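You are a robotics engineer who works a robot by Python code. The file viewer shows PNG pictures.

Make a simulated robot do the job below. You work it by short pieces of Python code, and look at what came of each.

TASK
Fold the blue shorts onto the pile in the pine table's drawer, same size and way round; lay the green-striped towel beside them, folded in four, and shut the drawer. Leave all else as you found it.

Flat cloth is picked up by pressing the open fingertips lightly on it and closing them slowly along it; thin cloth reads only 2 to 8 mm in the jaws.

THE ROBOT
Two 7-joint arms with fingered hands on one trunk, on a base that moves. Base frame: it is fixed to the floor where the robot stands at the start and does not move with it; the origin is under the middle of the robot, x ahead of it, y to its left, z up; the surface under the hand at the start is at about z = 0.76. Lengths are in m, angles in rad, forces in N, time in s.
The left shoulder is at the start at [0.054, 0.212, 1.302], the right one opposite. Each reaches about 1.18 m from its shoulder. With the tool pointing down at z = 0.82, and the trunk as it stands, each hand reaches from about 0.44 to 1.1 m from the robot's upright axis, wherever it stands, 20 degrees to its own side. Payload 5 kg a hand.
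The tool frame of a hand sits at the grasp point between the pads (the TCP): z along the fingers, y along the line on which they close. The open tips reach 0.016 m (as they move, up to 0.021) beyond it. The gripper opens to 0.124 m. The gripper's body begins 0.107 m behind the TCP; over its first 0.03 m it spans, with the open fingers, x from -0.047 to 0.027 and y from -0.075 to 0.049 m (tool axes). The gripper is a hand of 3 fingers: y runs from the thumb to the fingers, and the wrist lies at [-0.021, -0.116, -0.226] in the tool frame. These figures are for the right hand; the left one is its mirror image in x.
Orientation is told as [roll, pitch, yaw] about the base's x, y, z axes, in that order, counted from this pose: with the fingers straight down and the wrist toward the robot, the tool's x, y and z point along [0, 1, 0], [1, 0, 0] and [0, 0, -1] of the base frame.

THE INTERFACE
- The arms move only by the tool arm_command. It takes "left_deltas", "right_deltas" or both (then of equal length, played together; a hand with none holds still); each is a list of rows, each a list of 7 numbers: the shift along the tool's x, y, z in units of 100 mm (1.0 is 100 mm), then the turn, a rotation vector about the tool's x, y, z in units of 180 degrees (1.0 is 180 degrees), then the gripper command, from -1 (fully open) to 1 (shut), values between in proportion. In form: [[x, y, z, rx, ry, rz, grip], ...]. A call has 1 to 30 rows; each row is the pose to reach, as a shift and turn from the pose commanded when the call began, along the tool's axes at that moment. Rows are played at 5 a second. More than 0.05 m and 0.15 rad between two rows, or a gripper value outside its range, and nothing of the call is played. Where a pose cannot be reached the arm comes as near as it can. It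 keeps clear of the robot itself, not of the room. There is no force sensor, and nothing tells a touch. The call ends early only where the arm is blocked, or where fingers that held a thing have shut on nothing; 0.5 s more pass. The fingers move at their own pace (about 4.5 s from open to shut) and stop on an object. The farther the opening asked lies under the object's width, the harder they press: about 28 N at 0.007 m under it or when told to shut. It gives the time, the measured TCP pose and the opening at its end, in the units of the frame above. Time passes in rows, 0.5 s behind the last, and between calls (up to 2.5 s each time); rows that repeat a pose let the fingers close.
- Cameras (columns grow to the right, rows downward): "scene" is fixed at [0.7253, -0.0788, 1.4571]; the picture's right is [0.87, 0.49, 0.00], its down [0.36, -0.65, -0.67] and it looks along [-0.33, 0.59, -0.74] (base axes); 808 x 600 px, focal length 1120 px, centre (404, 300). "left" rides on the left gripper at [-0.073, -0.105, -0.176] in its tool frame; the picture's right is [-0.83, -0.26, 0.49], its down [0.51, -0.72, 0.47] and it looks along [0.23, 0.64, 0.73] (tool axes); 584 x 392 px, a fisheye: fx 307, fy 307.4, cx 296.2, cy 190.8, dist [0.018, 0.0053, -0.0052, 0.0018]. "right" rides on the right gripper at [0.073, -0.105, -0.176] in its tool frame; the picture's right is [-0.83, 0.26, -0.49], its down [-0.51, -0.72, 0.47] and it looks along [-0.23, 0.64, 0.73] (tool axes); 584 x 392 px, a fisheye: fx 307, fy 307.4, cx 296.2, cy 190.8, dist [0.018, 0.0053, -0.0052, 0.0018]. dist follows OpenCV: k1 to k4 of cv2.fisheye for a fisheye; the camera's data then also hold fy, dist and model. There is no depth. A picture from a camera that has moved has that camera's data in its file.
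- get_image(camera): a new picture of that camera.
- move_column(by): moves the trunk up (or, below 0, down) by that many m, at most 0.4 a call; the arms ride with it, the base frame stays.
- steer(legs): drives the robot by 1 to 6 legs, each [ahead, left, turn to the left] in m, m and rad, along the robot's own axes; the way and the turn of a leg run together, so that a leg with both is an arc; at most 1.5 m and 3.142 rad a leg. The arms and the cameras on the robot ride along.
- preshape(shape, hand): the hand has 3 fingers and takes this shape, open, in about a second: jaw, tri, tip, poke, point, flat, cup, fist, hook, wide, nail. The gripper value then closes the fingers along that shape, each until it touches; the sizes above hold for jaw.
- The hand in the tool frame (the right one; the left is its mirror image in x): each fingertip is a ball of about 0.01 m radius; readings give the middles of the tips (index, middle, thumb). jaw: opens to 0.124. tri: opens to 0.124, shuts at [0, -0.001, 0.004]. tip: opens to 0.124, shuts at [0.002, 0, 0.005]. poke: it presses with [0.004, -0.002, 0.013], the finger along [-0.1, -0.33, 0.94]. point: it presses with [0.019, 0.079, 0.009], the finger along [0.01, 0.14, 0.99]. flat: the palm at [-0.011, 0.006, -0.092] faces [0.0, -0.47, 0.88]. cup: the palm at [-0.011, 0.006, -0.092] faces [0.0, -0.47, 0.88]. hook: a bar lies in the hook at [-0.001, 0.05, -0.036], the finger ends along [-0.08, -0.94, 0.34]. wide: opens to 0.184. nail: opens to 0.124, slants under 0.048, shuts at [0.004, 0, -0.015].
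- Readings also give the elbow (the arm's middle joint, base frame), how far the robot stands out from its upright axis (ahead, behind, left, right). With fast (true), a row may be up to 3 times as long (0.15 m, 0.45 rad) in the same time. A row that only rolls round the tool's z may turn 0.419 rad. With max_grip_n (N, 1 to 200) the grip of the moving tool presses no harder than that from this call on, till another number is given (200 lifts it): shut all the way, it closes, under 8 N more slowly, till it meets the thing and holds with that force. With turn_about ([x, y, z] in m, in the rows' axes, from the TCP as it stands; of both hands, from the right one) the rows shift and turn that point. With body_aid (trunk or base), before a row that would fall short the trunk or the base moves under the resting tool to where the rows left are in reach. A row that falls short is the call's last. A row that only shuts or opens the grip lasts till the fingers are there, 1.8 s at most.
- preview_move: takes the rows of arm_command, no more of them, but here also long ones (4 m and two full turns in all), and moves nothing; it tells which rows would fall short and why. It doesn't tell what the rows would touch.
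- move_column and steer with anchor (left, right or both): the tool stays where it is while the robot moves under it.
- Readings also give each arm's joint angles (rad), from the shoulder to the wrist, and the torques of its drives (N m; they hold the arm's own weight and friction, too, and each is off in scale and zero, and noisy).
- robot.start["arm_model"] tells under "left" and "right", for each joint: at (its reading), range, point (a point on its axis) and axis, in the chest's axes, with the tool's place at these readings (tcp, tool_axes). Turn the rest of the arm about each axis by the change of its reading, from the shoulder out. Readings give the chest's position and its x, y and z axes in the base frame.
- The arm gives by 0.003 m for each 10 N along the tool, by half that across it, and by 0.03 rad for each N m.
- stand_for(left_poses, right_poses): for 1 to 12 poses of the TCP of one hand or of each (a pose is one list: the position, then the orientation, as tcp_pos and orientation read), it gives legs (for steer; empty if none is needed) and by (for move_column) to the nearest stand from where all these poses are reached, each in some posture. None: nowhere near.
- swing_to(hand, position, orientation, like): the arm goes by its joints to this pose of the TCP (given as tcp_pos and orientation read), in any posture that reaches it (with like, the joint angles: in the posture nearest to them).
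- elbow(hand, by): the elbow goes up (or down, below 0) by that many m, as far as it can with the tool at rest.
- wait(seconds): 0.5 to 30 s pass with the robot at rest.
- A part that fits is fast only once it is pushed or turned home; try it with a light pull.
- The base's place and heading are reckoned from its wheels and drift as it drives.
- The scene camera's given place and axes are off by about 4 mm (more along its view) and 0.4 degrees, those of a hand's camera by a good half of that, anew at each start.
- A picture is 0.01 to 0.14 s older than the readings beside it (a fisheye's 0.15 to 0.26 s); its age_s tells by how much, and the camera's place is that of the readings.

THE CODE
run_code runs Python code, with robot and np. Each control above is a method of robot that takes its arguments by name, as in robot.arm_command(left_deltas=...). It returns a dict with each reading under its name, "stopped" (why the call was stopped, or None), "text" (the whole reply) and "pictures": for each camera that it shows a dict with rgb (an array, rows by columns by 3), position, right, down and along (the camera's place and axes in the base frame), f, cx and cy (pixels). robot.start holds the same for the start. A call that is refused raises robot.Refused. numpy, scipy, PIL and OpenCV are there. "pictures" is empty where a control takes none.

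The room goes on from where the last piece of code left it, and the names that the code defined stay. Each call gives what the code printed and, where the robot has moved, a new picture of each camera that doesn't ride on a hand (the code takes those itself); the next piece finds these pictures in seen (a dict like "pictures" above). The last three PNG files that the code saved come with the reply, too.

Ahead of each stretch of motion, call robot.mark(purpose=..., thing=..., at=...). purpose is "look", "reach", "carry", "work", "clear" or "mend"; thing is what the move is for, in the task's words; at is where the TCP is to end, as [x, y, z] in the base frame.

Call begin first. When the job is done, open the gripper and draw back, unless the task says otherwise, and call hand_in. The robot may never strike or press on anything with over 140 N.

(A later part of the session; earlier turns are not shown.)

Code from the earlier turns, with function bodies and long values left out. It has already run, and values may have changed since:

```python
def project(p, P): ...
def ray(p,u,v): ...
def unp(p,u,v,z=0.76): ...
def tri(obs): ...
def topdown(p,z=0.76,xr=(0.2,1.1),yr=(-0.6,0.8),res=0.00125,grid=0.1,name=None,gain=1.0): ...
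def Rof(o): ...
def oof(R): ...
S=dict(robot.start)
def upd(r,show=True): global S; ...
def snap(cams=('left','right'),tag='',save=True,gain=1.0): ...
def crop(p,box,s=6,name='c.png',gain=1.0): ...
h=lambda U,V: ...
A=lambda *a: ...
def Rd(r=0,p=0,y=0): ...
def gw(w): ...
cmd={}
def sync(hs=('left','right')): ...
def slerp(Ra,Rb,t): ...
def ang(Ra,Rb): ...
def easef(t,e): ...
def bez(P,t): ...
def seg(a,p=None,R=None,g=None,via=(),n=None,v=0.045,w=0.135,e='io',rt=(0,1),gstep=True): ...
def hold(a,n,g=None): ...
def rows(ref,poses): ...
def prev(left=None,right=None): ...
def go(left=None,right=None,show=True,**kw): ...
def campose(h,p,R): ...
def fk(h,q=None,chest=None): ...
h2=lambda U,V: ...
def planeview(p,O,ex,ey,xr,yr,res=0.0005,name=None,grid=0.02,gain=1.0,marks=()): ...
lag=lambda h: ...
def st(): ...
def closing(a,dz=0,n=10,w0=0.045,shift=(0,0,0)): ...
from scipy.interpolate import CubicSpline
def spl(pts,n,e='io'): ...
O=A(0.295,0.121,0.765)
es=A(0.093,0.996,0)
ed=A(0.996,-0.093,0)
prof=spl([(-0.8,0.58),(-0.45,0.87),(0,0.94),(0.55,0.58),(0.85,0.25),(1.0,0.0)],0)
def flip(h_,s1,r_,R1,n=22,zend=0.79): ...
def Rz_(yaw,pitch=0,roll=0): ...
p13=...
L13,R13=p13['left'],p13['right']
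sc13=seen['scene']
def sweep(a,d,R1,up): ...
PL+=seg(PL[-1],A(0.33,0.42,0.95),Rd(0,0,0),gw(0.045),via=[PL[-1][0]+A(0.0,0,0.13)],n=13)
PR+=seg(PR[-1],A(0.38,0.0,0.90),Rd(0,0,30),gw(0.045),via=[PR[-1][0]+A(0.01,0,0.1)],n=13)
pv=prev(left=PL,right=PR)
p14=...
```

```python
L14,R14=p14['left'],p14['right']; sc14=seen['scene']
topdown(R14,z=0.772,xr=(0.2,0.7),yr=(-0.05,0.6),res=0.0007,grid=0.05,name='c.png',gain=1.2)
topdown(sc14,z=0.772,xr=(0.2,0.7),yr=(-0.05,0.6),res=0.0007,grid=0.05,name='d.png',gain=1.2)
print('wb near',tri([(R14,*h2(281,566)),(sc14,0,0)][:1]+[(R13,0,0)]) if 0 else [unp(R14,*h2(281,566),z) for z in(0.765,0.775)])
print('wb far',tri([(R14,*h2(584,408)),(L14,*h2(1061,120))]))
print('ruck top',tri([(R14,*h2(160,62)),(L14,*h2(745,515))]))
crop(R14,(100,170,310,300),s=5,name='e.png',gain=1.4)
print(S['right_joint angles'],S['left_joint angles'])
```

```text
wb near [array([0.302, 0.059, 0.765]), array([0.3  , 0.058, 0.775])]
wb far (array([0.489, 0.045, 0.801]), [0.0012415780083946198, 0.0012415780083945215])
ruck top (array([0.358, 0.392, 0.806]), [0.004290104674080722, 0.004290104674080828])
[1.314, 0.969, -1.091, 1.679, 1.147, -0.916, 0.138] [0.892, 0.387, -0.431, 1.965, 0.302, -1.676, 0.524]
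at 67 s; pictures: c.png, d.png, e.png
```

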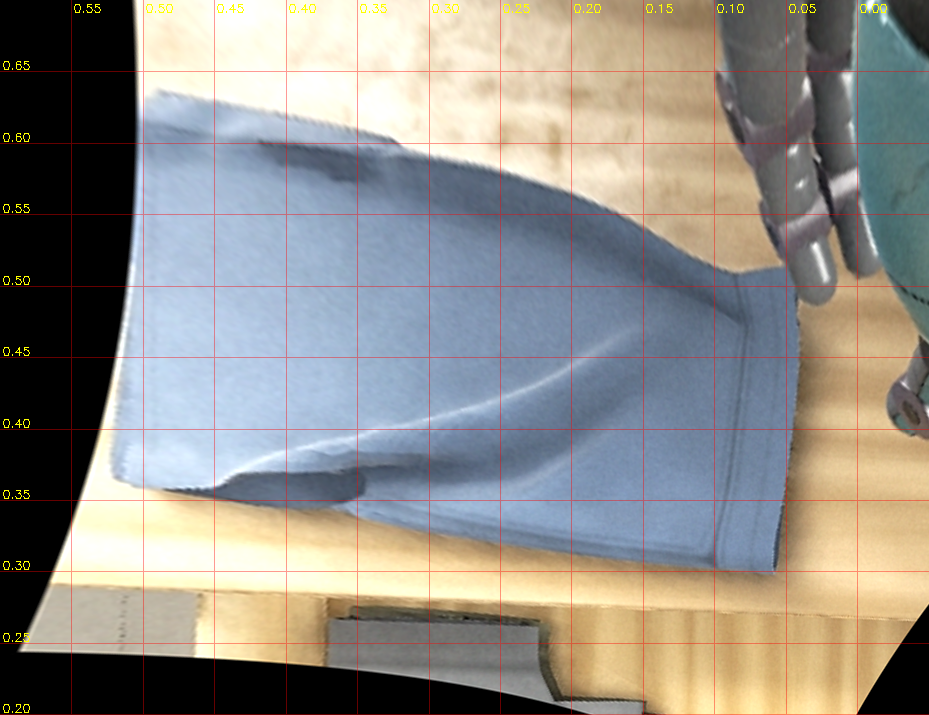

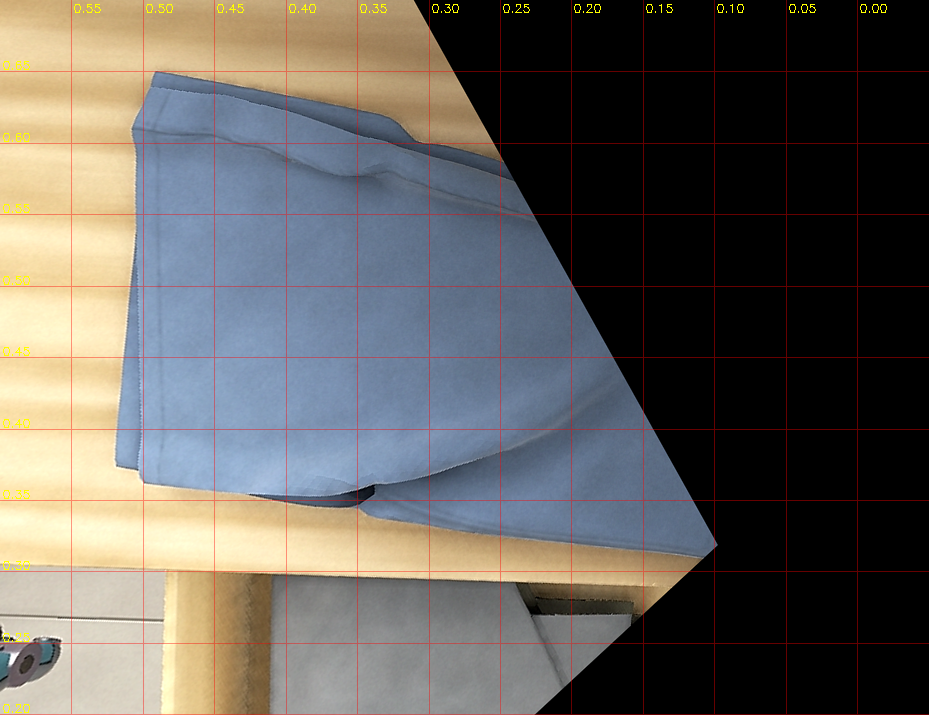

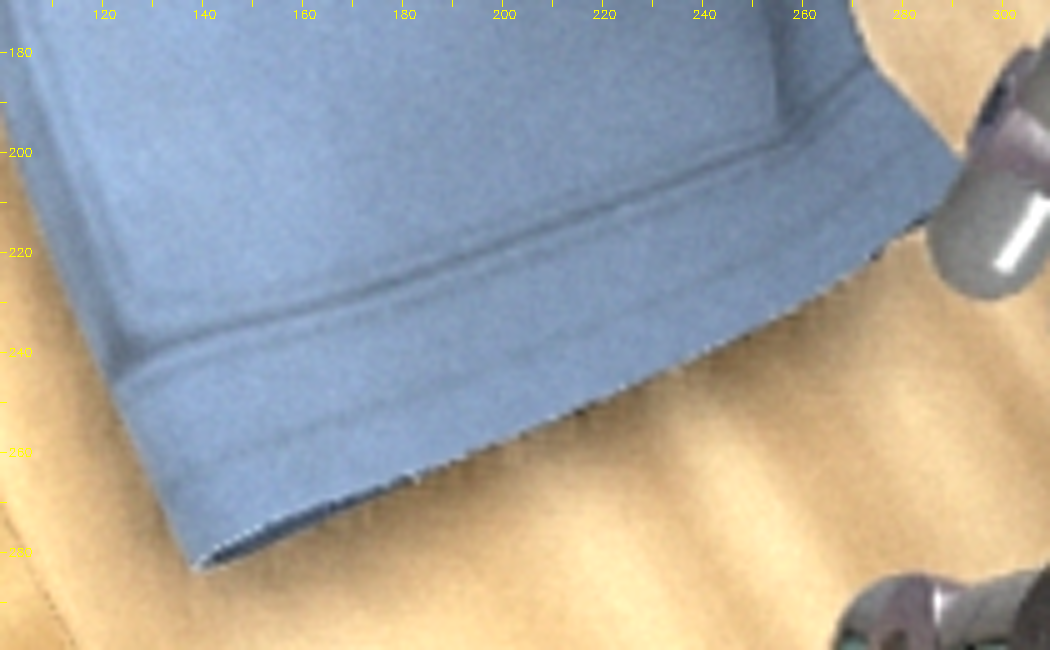

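```python
robot.mark(purpose='reach',thing="blue shorts",at=[0.408,0.075,0.775])
r=upd(robot.steer(legs=[[0.005,0.17,0]])); sync()
Rw=Rd(0,-3,83)
PR=seg(cmd['right'],A(0.405,0.07,0.86),Rw,gw(0.055))
PL=seg(cmd['left'],A(0.16,0.62,0.97),Rd(0,0,0),n=len(PR))
Pf=PR+seg(PR[-1],A(0.408,0.075,0.775)); Pf+=seg(Pf[-1],A(0.437,0.31,0.99)); Pf+=seg(Pf[-1],A(0.47,0.56,0.80),Rd(0,25,83))
pv=prev(right=Pf,left=PL)
if 'every row' in pv['text']:
    r=go(left=PL,right=PR)
    p15=snap(tag='15')
```

```text
t 68.7 stopped: None
  left [0.3346, 0.5985, 0.9491] [-0.003, 0.0, -0.002] w 0.0435 elb [-0.0841, 0.831, 0.931]
  right [0.3854, 0.1777, 0.9002] [-0.003, 0.002, 0.525] w 0.0451 elb [-0.079, -0.135, 1.1429]
  base [-0.3898, 0.4515, 0.009] chest [-0.354, 0.4538, 1.3093] trunk [-0.49, 0.073] out [0.86, 0.26, 0.47, 0.68]
every row is in reach
left fingertips at the last pose, as now bent (base frame): [[0.192, 0.61, 0.966], [0.192, 0.634, 0.966], [0.127, 0.618, 0.967]]
right fingertips at the last pose, as now bent (base frame): [[0.465, 0.587, 0.782], [0.489, 0.584, 0.783], [0.466, 0.528, 0.811]]
t 71.0 stopped: None
  left [0.1594, 0.6186, 0.9705] [-0.003, 0.0, -0.002] w 0.0435 elb [-0.1851, 0.8799, 0.9021]
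  right [0.4053, 0.0685, 0.8595] [-0.003, -0.059, 1.449] w 0.0539 elb [-0.029, -0.0879, 1.128]
  base [-0.3898, 0.4516, 0.009] chest [-0.3539, 0.4513, 1.3093] trunk [-0.49, 0.073] out [0.84, 0.26, 0.52, 0.65]
at 71 s; pictures: scene, left15.png, right15.png
```

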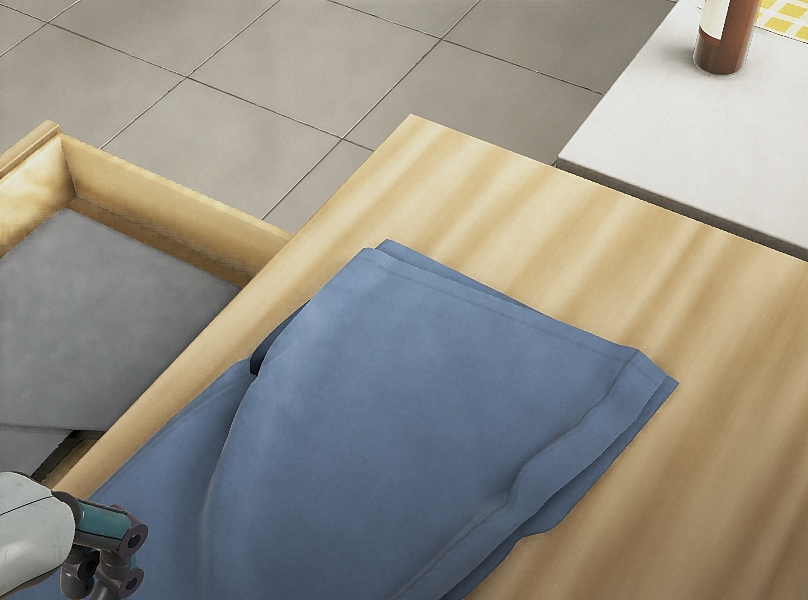

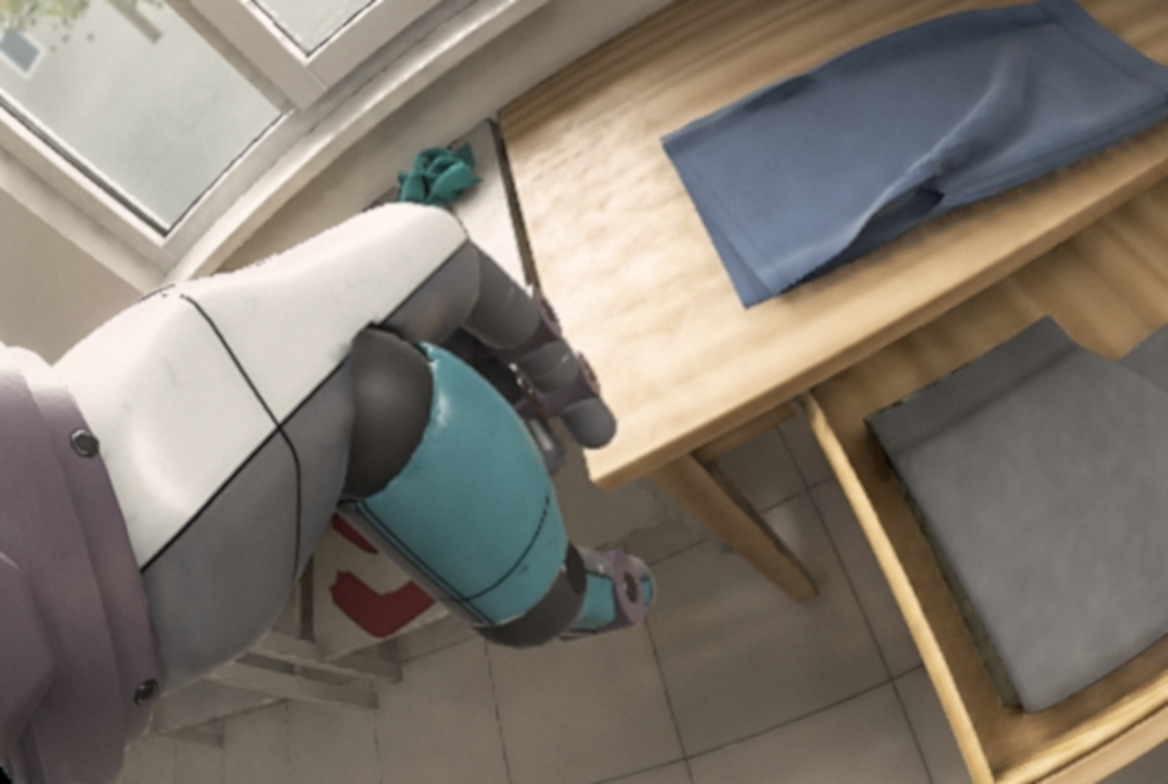

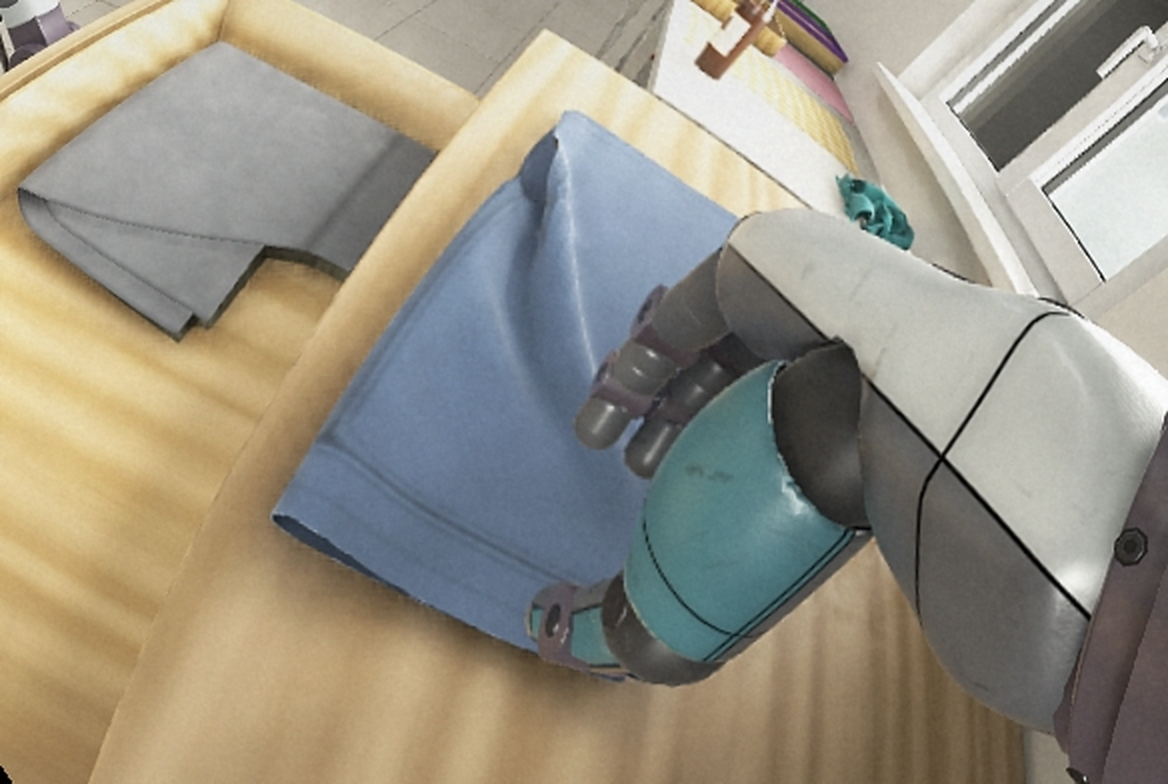

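```python
L15,R15=p15['left'],p15['right']; sc=seen['scene']
print('table corner',unp(L15,*h2(588,476),0.763),unp(R15,*h2(546,29),0.763),unp(sc,411,113,0.763))
print('hem outer',unp(L15,*h2(661,138),0.767),unp(sc,679,381,0.767))
print('hem inner',unp(L15,*h2(747,308),0.765),unp(sc,388,239,0.765))
print('pile FL',unp(L15,*h2(1027,711),0.67),unp(R15,*h2(221,41),0.67),unp(sc,66,208,0.67))
print('wb near',tri([(R15,*h2(272,517)),(R14,*h2(281,566))]))
print('wb edge',[unp(R15,*h2(*a),0.768) for a in[(272,517),(385,586),(520,648)]])
print('wb edge',[unp(R14,*h2(*a),0.768) for a in[(281,566),(385,524),(500,477)]])
crop(R15,(0,0,80,60),s=10,name='c.png')
print(ray(R15,20,20),R15['position'])
```

```text
table corner [0.309 0.697 0.763] [0.3   0.691 0.763] [0.303 0.691 0.763]
hem outer [0.642 0.495 0.767] [0.65  0.498 0.767]
hem inner [0.371 0.524 0.765] [0.372 0.525 0.765]
pile FL [0.016 0.485 0.67 ] [0.001 0.496 0.67 ] [0.013 0.486 0.67 ]
wb near (array([0.302, 0.059, 0.759]), [0.0015911399836537267, 0.0015911399836536565])
wb edge [array([0.301, 0.054, 0.768]), array([0.357, 0.045, 0.768]), array([0.425, 0.038, 0.768])]
wb edge [array([0.301, 0.059, 0.768]), array([0.36 , 0.051, 0.768]), array([0.433, 0.04 , 0.768])]
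[-0.652  0.574 -0.496] [ 0.319 -0.036  1.028]
at 71 s; pictures: c.png
```

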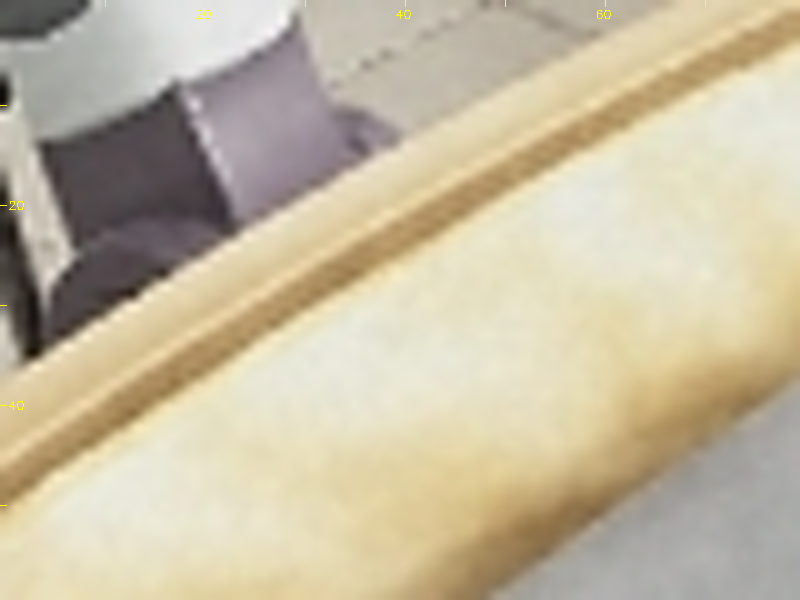

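```python
GR=A(0.408,0.067,0.773)
robot.mark(purpose='reach',thing="blue shorts",at=list(GR))
r=go(right=seg(cmd['right'],GR,n=5,e='o')); st()
dz=float(np.clip(lag('right')[2]-0.0022,-0.004,0.004)); print('dz',dz)
robot.mark(purpose='work',thing="blue shorts",at=[0.412,0.1,0.82])
r=go(right=closing(cmd['right'],dz,n=11,w0=0.055)); st()
if not r['stopped']:
    r=go(right=seg(cmd['right'],cmd['right'][0]+A(0.004,0.035,0.06),n=4,e='i')); st()
p16=snap(tag='16')
```

```text
t 72.5 stopped: None
  left [0.1591, 0.6188, 0.9704] [-0.003, 0.0, -0.002] w 0.0435 elb [-0.1851, 0.8799, 0.9021]
  right [0.4083, 0.0667, 0.7764] [-0.004, -0.056, 1.447] w 0.0541 elb [-0.017, -0.0569, 1.098]
  base [-0.3899, 0.4516, 0.009] chest [-0.355, 0.4519, 1.3097] trunk [-0.49, 0.073] out [0.85, 0.26, 0.52, 0.64]
left lag mm [-0.9 -1.2  0.4] rot [-0.003  0.    -0.002] w 0.0435 [[-0.0077, 0.0322, 0.0048], [0.0163, 0.032, 0.0049], [-0.0002, -0.0329, 0.0036]] [24.45, 8.03, 9.39, 8.81, -0.56, 1.36, 0.06]
right lag mm [ 0.3 -0.3  3.4] rot [ 0.003 -0.004 -0.002] w 0.0541 [[0.0078, 0.0373, 0.005], [-0.016, 0.0374, 0.0047], [-0.0002, -0.0384, 0.0031]] [33.85, 11.36, 8.73, 6.67, 0.28, 0.08, -0.14]
dz 0.0011999999999999585
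t 76.4 stopped: None
  left [0.1595, 0.6187, 0.9706] [-0.003, 0.0, 0.0] w 0.0435 elb [-0.1851, 0.8799, 0.9021]
  right [0.4085, 0.0674, 0.777] [-0.004, -0.061, 1.449] w 0.0083 elb [-0.0168, -0.057, 1.097]
  base [-0.3898, 0.4515, 0.009] chest [-0.3546, 0.4518, 1.3096] trunk [-0.49, 0.073] out [0.85, 0.26, 0.52, 0.64]
left lag mm [-0.5 -1.3  0.6] rot [-0.003 -0.     0.   ] w 0.0435 [[-0.0077, 0.0322, 0.0048], [0.0163, 0.032, 0.0049], [-0.0002, -0.0329, 0.0036]] [24.21, 7.6, 7.32, 8.31, -0.44, 1.25, 0.14]
right lag mm [0.5 0.4 2.8] rot [ 0.008 -0.005  0.   ] w 0.0083 [[0.0073, 0.0131, 0.0039], [-0.0148, 0.0111, 0.0033], [0.002, -0.0052, -0.0001]] [34.86, 11.97, 9.53, 5.66, 0.08, 0.01, -0.15]
t 77.8 stopped: None
  left [0.1599, 0.6183, 0.9705] [-0.002, 0.002, -0.002] w 0.0435 elb [-0.1851, 0.8799, 0.9021]
  right [0.4124, 0.1008, 0.834] [-0.002, -0.056, 1.447] w 0.0051 elb [-0.0201, -0.0701, 1.1131]
  base [-0.3898, 0.4516, 0.009] chest [-0.3539, 0.4511, 1.3096] trunk [-0.49, 0.073] out [0.85, 0.26, 0.52, 0.63]
left lag mm [-0.1 -1.7  0.5] rot [-0.002  0.002 -0.002] w 0.0435 [[-0.0077, 0.0322, 0.0048], [0.0163, 0.032, 0.0049], [-0.0002, -0.0329, 0.0036]] [25.22, 8.67, 7.74, 9.19, -0.7, 1.27, 0.06]
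right lag mm [ 0.4 -1.2 -0.2] rot [ 0.003 -0.002 -0.002] w 0.0051 [[0.0087, 0.0133, 0.0044], [-0.016, 0.008, 0.0036], [0.0019, -0.0051, 0.0012]] [40.82, 11.32, 13.84, 8.88, 1.63, -0.26, -0.03]
at 78 s; pictures: scene, left16.png, right16.png
```

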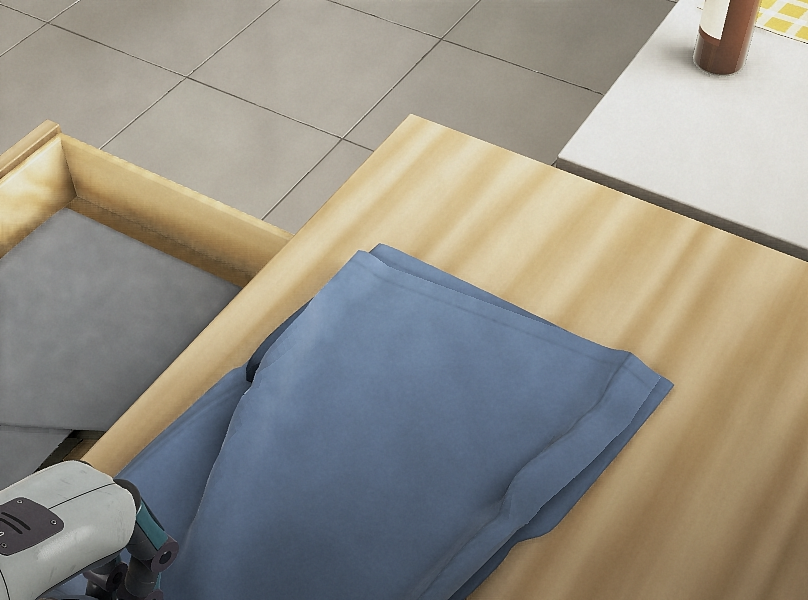

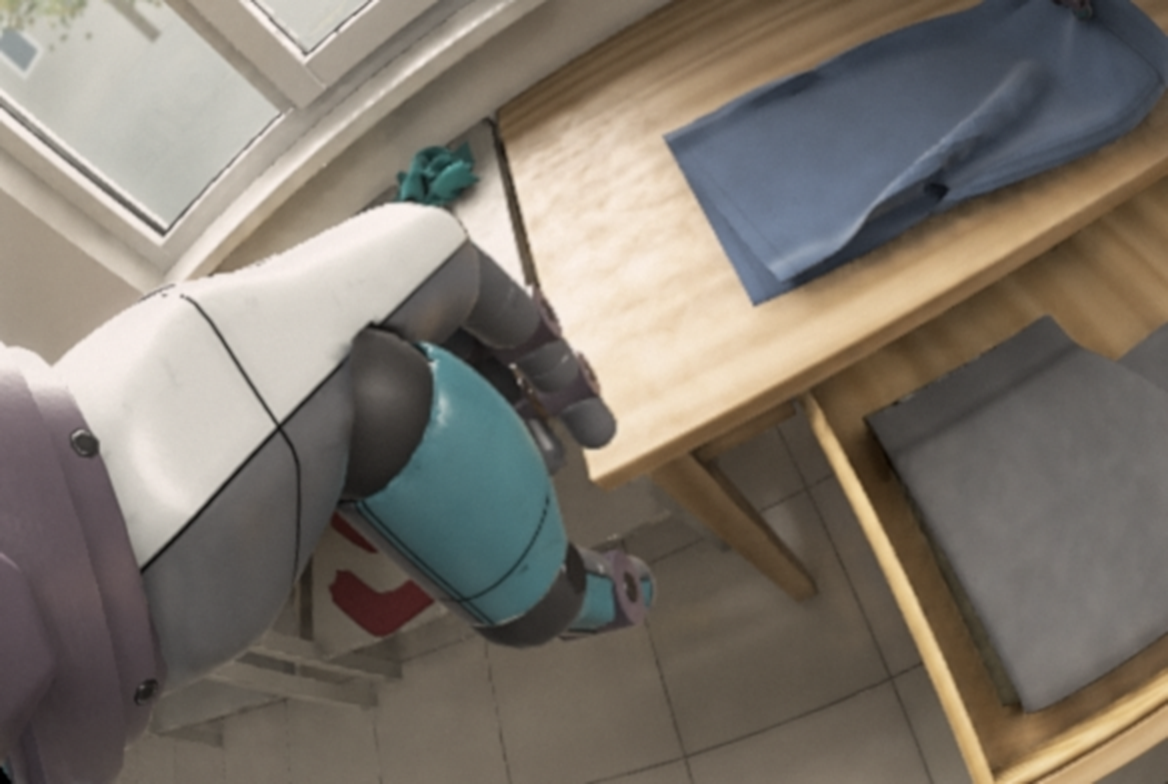

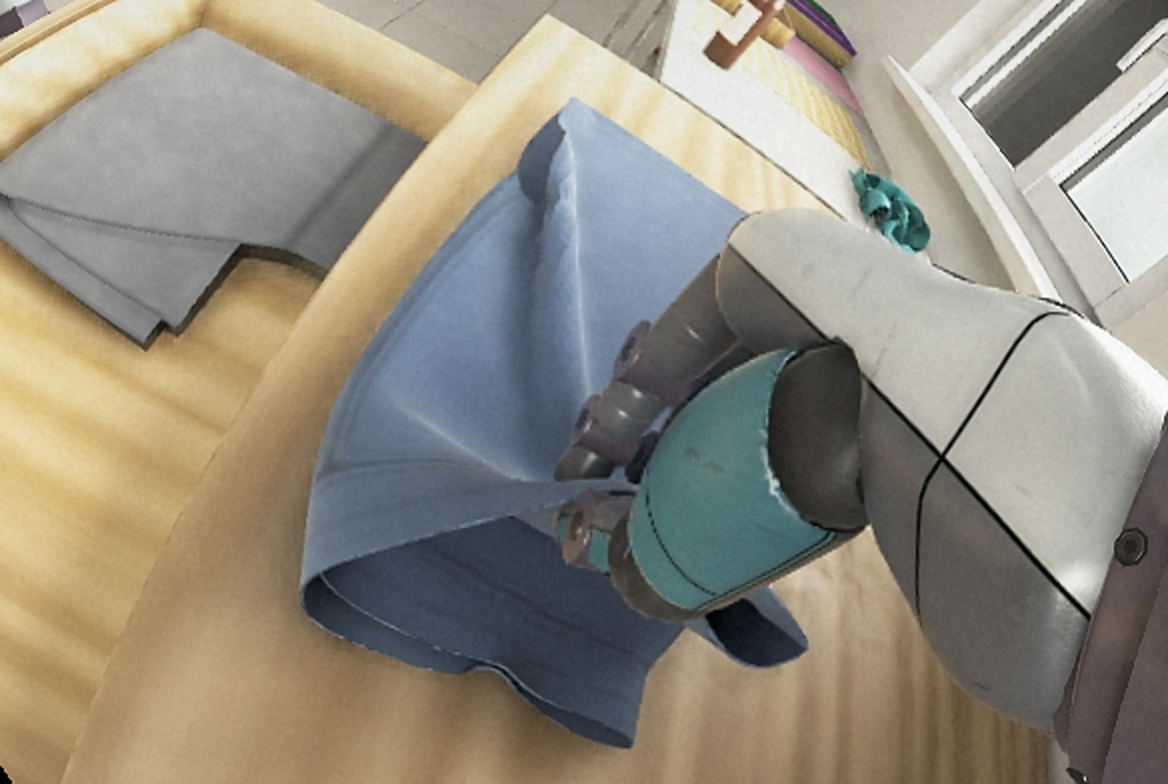

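```python
R16=p16['right']
print([unp(R16,*h2(*a),0.764) for a in[(305,605),(400,662),(440,672),(480,670),(545,718),(630,747),(650,665)]])
topdown(R16,z=0.766,xr=(0.25,0.6),yr=(-0.05,0.35),res=0.0005,grid=0.02,name='c.png',gain=1.4)
```

```text
[array([0.335, 0.051, 0.764]), array([0.376, 0.043, 0.764]), array([0.392, 0.044, 0.764]), array([0.408, 0.05 , 0.764]), array([0.44 , 0.038, 0.764]), array([0.483, 0.033, 0.764]), array([0.489, 0.073, 0.764])]
at 78 s; pictures: c.png
```

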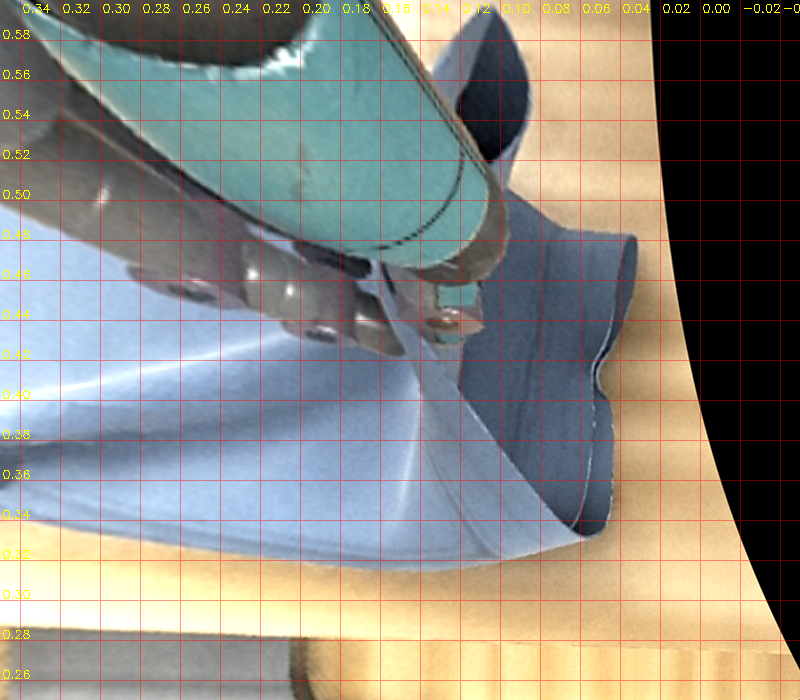

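```python
eh=A(0.122,0.993,0)
robot.mark(purpose='mend',thing="blue shorts",at=[0.408,0.08,0.772])
P=seg(cmd['right'],A(0.408,0.066,0.787),n=4,e='o')
P+=seg(P[-1],A(0.409,0.080,0.789),g=gw(0.072),n=13,e='lin')
P+=seg(P[-1],A(0.409,0.080,0.7725),n=2,e='lin')
r=go(right=P); st()
p17=snap(['right'],tag='17')
```

```text
t 82.3 stopped: None
  left [0.159, 0.6188, 0.9705] [-0.003, 0.0, -0.002] w 0.0435 elb [-0.1851, 0.8799, 0.9021]
  right [0.4096, 0.0793, 0.7765] [-0.004, -0.049, 1.446] w 0.0718 elb [-0.0161, -0.0539, 1.095]
  base [-0.3899, 0.4516, 0.009] chest [-0.3552, 0.4519, 1.3095] trunk [-0.49, 0.073] out [0.85, 0.26, 0.52, 0.63]
left lag mm [-1.  -1.2  0.5] rot [-0.003  0.    -0.002] w 0.0435 [[-0.0077, 0.0322, 0.0048], [0.0163, 0.032, 0.0049], [-0.0002, -0.0329, 0.0036]] [24.75, 9.04, 7.59, 9.27, -0.67, 1.49, 0.35]
right lag mm [ 0.6 -0.7  4. ] rot [-0.004 -0.004 -0.003] w 0.0718 [[0.0083, 0.0461, 0.0056], [-0.0162, 0.046, 0.0041], [0.0002, -0.0474, 0.0032]] [34.86, 10.28, 8.49, 6.65, 0.83, 0.06, -0.06]
at 82 s; pictures: scene, right17.png
```

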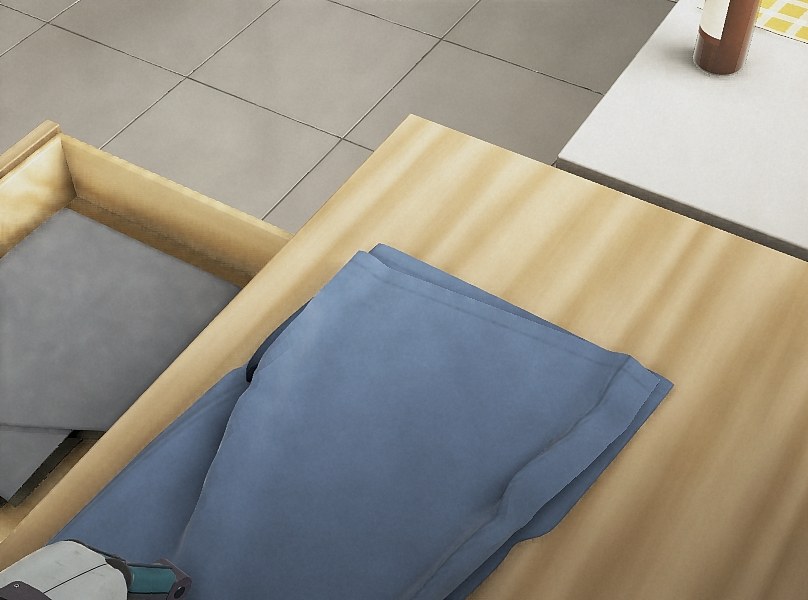

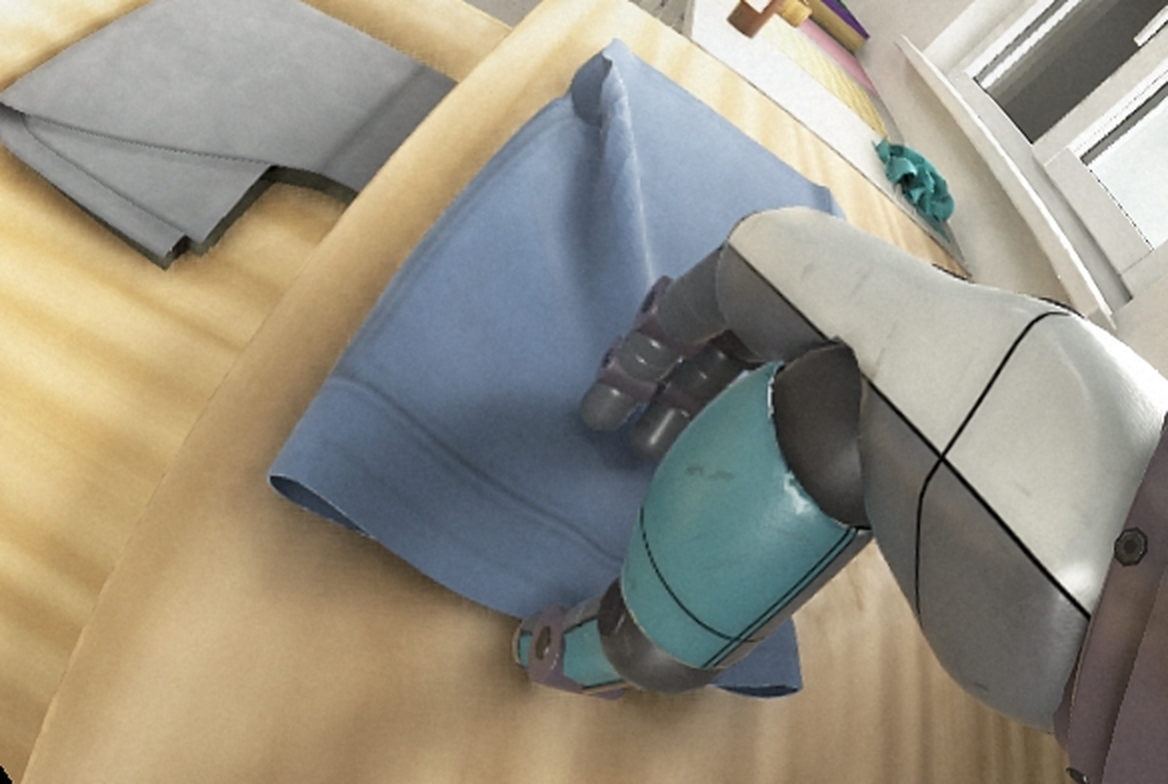

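```python
robot.mark(purpose='work',thing="blue shorts",at=[0.417,0.145,0.835])
r=go(right=closing(cmd['right'],0.0,n=15,w0=0.072,shift=0.033*eh)); st()
if not r['stopped']:
    r=go(right=seg(cmd['right'],cmd['right'][0]+A(0.004,0.035,0.06),n=4,e='i')); st()
p18=snap(tag='18')
```

```text
t 85.8 stopped: None
  left [0.1594, 0.6183, 0.9707] [-0.002, 0.0, -0.002] w 0.0435 elb [-0.1851, 0.8799, 0.9021]
  right [0.4138, 0.1109, 0.7761] [-0.003, -0.059, 1.447] w 0.0139 elb [-0.0132, -0.0469, 1.0891]
  base [-0.3898, 0.4515, 0.009] chest [-0.3546, 0.4514, 1.3097] trunk [-0.49, 0.073] out [0.85, 0.26, 0.52, 0.61]
left lag mm [-0.6 -1.7  0.7] rot [-0.002  0.    -0.002] w 0.0435 [[-0.0077, 0.0322, 0.0048], [0.0163, 0.032, 0.0049], [-0.0002, -0.0329, 0.0036]] [23.96, 8.63, 7.93, 8.64, -0.55, 1.32, 0.17]
right lag mm [ 0.8 -1.9  3.6] rot [ 0.006 -0.004 -0.002] w 0.0139 [[0.0081, 0.0158, 0.0047], [-0.0155, 0.0148, 0.0037], [0.0019, -0.0097, 0.001]] [35.37, 7.94, 9.52, 8.94, 1.01, 0.01, -0.01]
t 87.3 stopped: None
  left [0.1601, 0.6184, 0.9705] [-0.002, 0.002, -0.002] w 0.0435 elb [-0.1839, 0.88, 0.9019]
  right [0.4172, 0.1463, 0.8321] [-0.002, -0.054, 1.447] w 0.0118 elb [-0.0111, -0.0579, 1.1089]
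  base [-0.3898, 0.4516, 0.009] chest [-0.3534, 0.4513, 1.3091] trunk [-0.49, 0.073] out [0.86, 0.26, 0.52, 0.6]
left lag mm [ 0.1 -1.6  0.5] rot [-0.002  0.002 -0.002] w 0.0435 [[-0.0077, 0.0322, 0.0048], [0.0163, 0.032, 0.0049], [-0.0002, -0.0329, 0.0036]] [24.35, 8.8, 9.03, 8.2, -0.36, 1.32, 0.25]
right lag mm [ 0.2 -1.5 -0.4] rot [ 0.001 -0.002 -0.002] w 0.0118 [[0.009, 0.0143, 0.0064], [-0.0151, 0.0151, 0.004], [0.0019, -0.0097, 0.001]] [41.19, 10.95, 14.68, 9.78, 1.84, -0.18, 0.04]
at 87 s; pictures: scene, left18.png, right18.png
```

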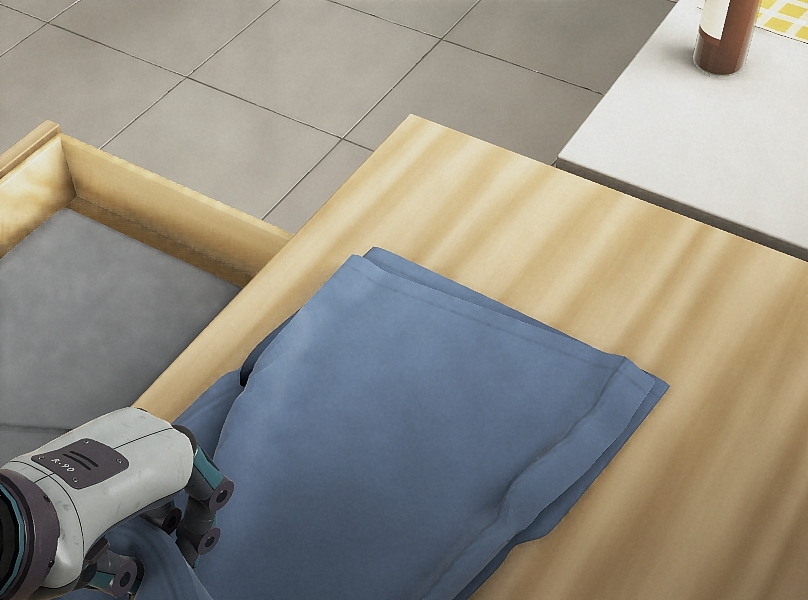

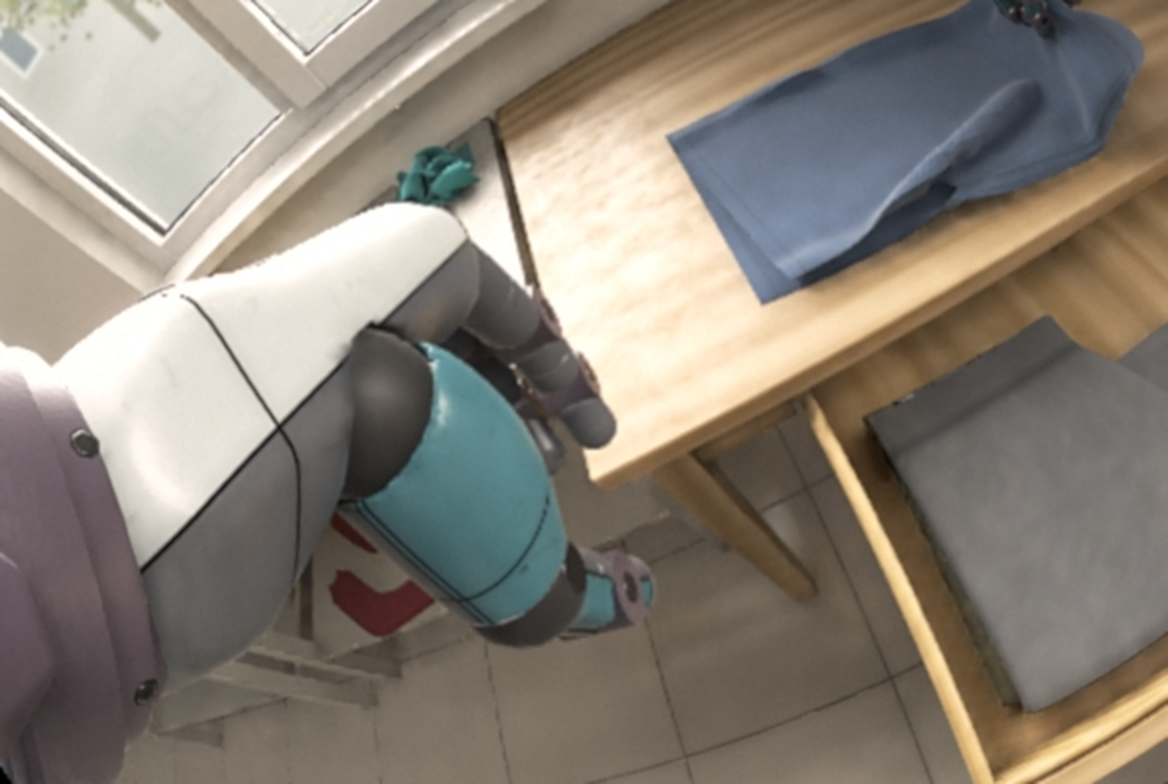

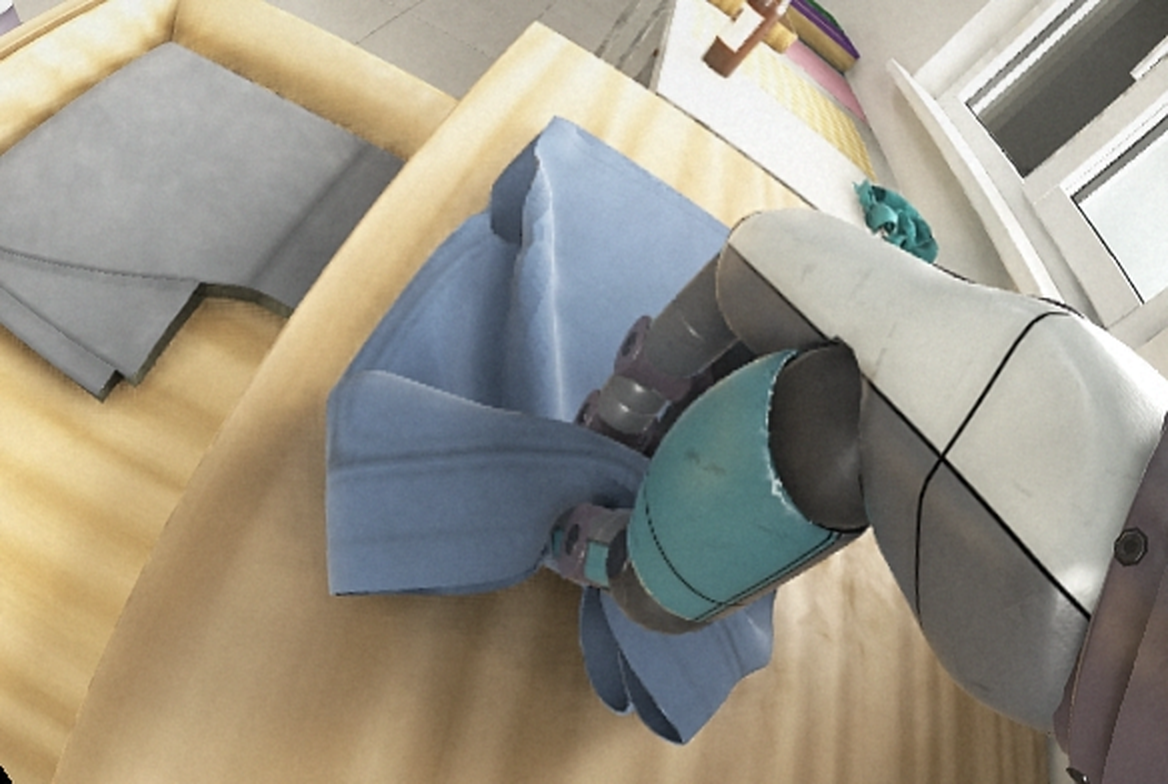

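```python
sc=seen['scene']; print('hems',unp(sc,373,247,0.764),unp(sc,669,385,0.764),unp(sc,352,255,0.77))
a=cmd['right']
F=A(0.443,0.313,0.0)
pts=[a[0],F-0.095*eh+A(0,0,0.915),F+A(0,0,0.955),F+0.10*eh+A(0,0,0.895),F+0.155*eh+A(0,0,0.84),F+0.183*eh+A(0,0,0.80)]
f=spl(pts,0); n=18
P=[(f(easef(i/n,'io')),slerp(a[1],Rd(0,20,83),np.clip((i/n-0.2)/0.8,0,1)),1.0) for i in range(1,n+1)]
pv=prev(right=P+seg(P[-1],P[-1][0]+0.1*eh,Rd(0,0,83)))
if 'every row' in pv['text']:
    robot.mark(purpose='work',thing="blue shorts",at=list(P[-1][0]))
    r=go(right=P); st()
    p19=snap(tag='19')
```

```text
hems [0.365 0.511 0.764] [0.644 0.492 0.764] [0.357 0.489 0.77 ]
every row is in reach
right fingertips at the last pose, as now bent (base frame): [[0.47, 0.609, 0.795], [0.494, 0.606, 0.796], [0.474, 0.583, 0.799]]
t 91.7 stopped: None
  left [0.1601, 0.6179, 0.9705] [-0.002, 0.002, -0.002] w 0.0435 elb [-0.1829, 0.8819, 0.903]
  right [0.4652, 0.4925, 0.7991] [0.002, 0.347, 1.449] w 0.0086 elb [0.1149, 0.2248, 1.131]
  base [-0.3898, 0.4515, 0.009] chest [-0.3535, 0.4509, 1.3088] trunk [-0.49, 0.073] out [0.93, 0.26, 0.52, 0.32]
left lag mm [ 0.1 -2.1  0.5] rot [-0.002  0.002 -0.002] w 0.0435 [[-0.0077, 0.0322, 0.0048], [0.0163, 0.032, 0.0049], [-0.0002, -0.0329, 0.0036]] [23.75, 7.88, 8.49, 8.57, -0.7, 1.12, 0.17]
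right lag mm [-0.1 -2.2 -0.9] rot [ 0.002  0.002 -0.   ] w 0.0086 [[0.0074, 0.0143, 0.0043], [-0.0158, 0.0132, 0.0048], [0.0022, -0.0113, 0.0021]] [50.39, -3.43, 10.46, 9.08, 0.95, 0.12, -0.28]
at 92 s; pictures: scene, left19.png, right19.png
```

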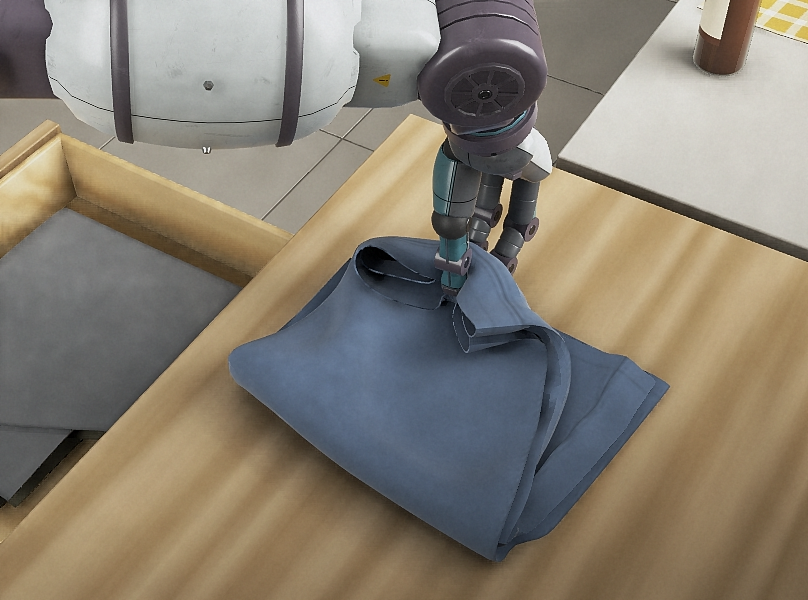

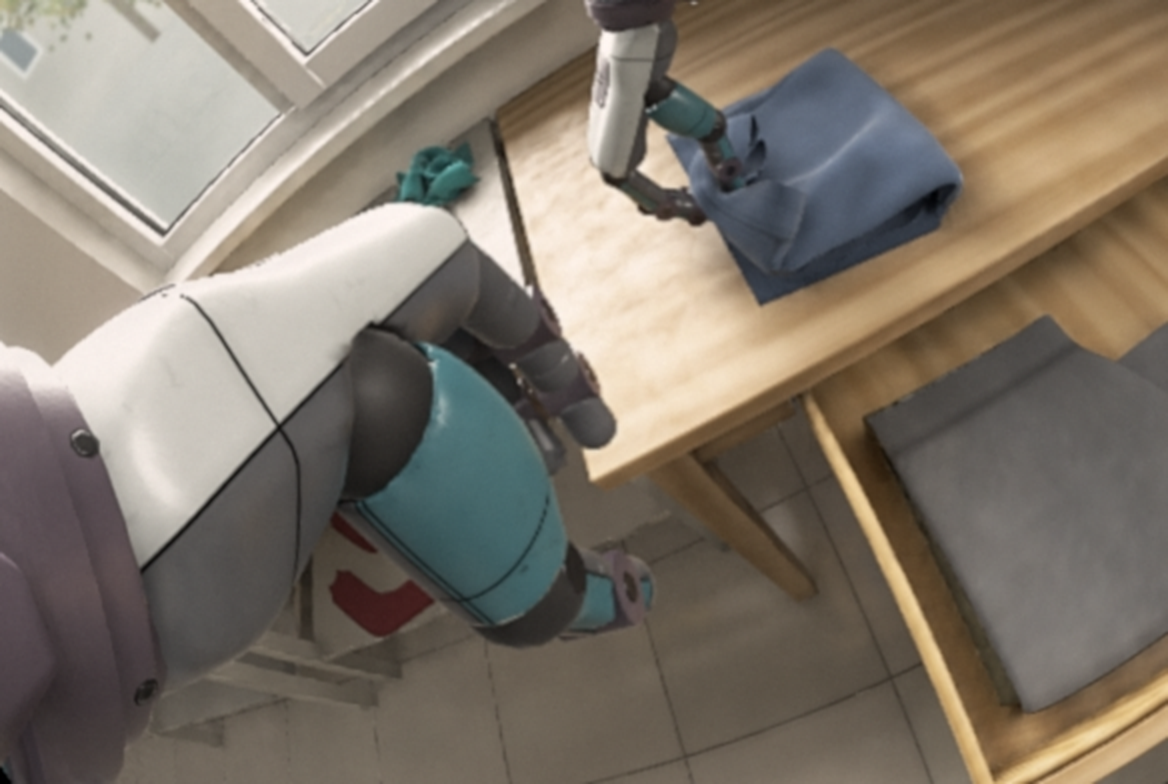

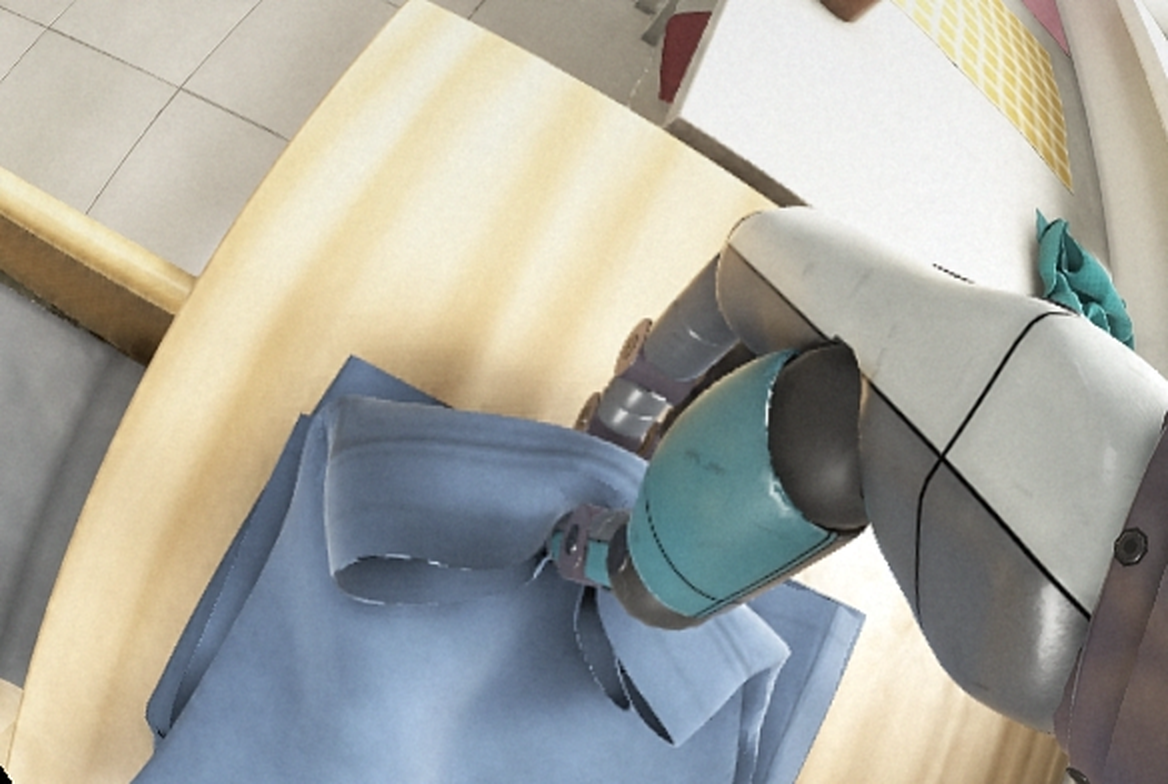

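```python
sc=seen['scene']; print('fold',unp(sc,230,362,0.78),unp(sc,497,560,0.77))
a=cmd['right']; d=0.10*eh
P=[]
for f in(0.06,0.13,0.22,0.33,0.46,0.6,0.74,0.87,1.0):
    P.append((a[0]+f*d+A(0,0,-0.006*min(1,f*2)),slerp(a[1],Rd(0,-5,83),min(1,f*1.5)),gw(0.035)))
P+=seg(P[-1],A(0.44,0.33,0.93),Rd(0,0,83),gw(0.06),via=[P[-1][0]+A(0,0.04,0.13),A(0.45,0.48,0.95)],n=13)
pv=prev(right=P)
if 'every row' in pv['text']:
    robot.mark(purpose='clear',thing="blue shorts",at=list(P[-1][0]))
    r=go(right=P); st()
    p20=snap(tag='20')
```

```text
fold [0.34  0.334 0.78 ] [0.594 0.286 0.77 ]
every row is in reach
right fingertips at the last pose, as now bent (base frame): [[0.434, 0.344, 0.925], [0.457, 0.34, 0.926], [0.437, 0.318, 0.928]]
t 97.0 stopped: None
  left [0.1601, 0.6181, 0.9705] [-0.002, 0.002, -0.002] w 0.0435 elb [-0.1829, 0.8819, 0.903]
  right [0.4399, 0.3283, 0.9292] [0.002, -0.001, 1.45] w 0.0594 elb [0.054, 0.008, 1.1382]
  base [-0.3898, 0.4515, 0.009] chest [-0.3535, 0.4511, 1.3088] trunk [-0.49, 0.073] out [0.89, 0.26, 0.52, 0.54]
left lag mm [ 0.1 -1.9  0.5] rot [-0.002  0.002 -0.002] w 0.0435 [[-0.0077, 0.0322, 0.0048], [0.0163, 0.032, 0.0049], [-0.0002, -0.0329, 0.0036]] [24.87, 7.97, 8.22, 9.36, -0.53, 1.28, 0.06]
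right lag mm [-0.1 -1.7 -0.8] rot [0.001 0.002 0.001] w 0.0594 [[0.008, 0.0391, 0.005], [-0.0156, 0.0397, 0.0048], [-0.0009, -0.0409, 0.004]] [45.78, 2.82, 15.04, 9.19, 1.26, 0.16, 0.1]
at 97 s; pictures: scene, left20.png, right20.png
```

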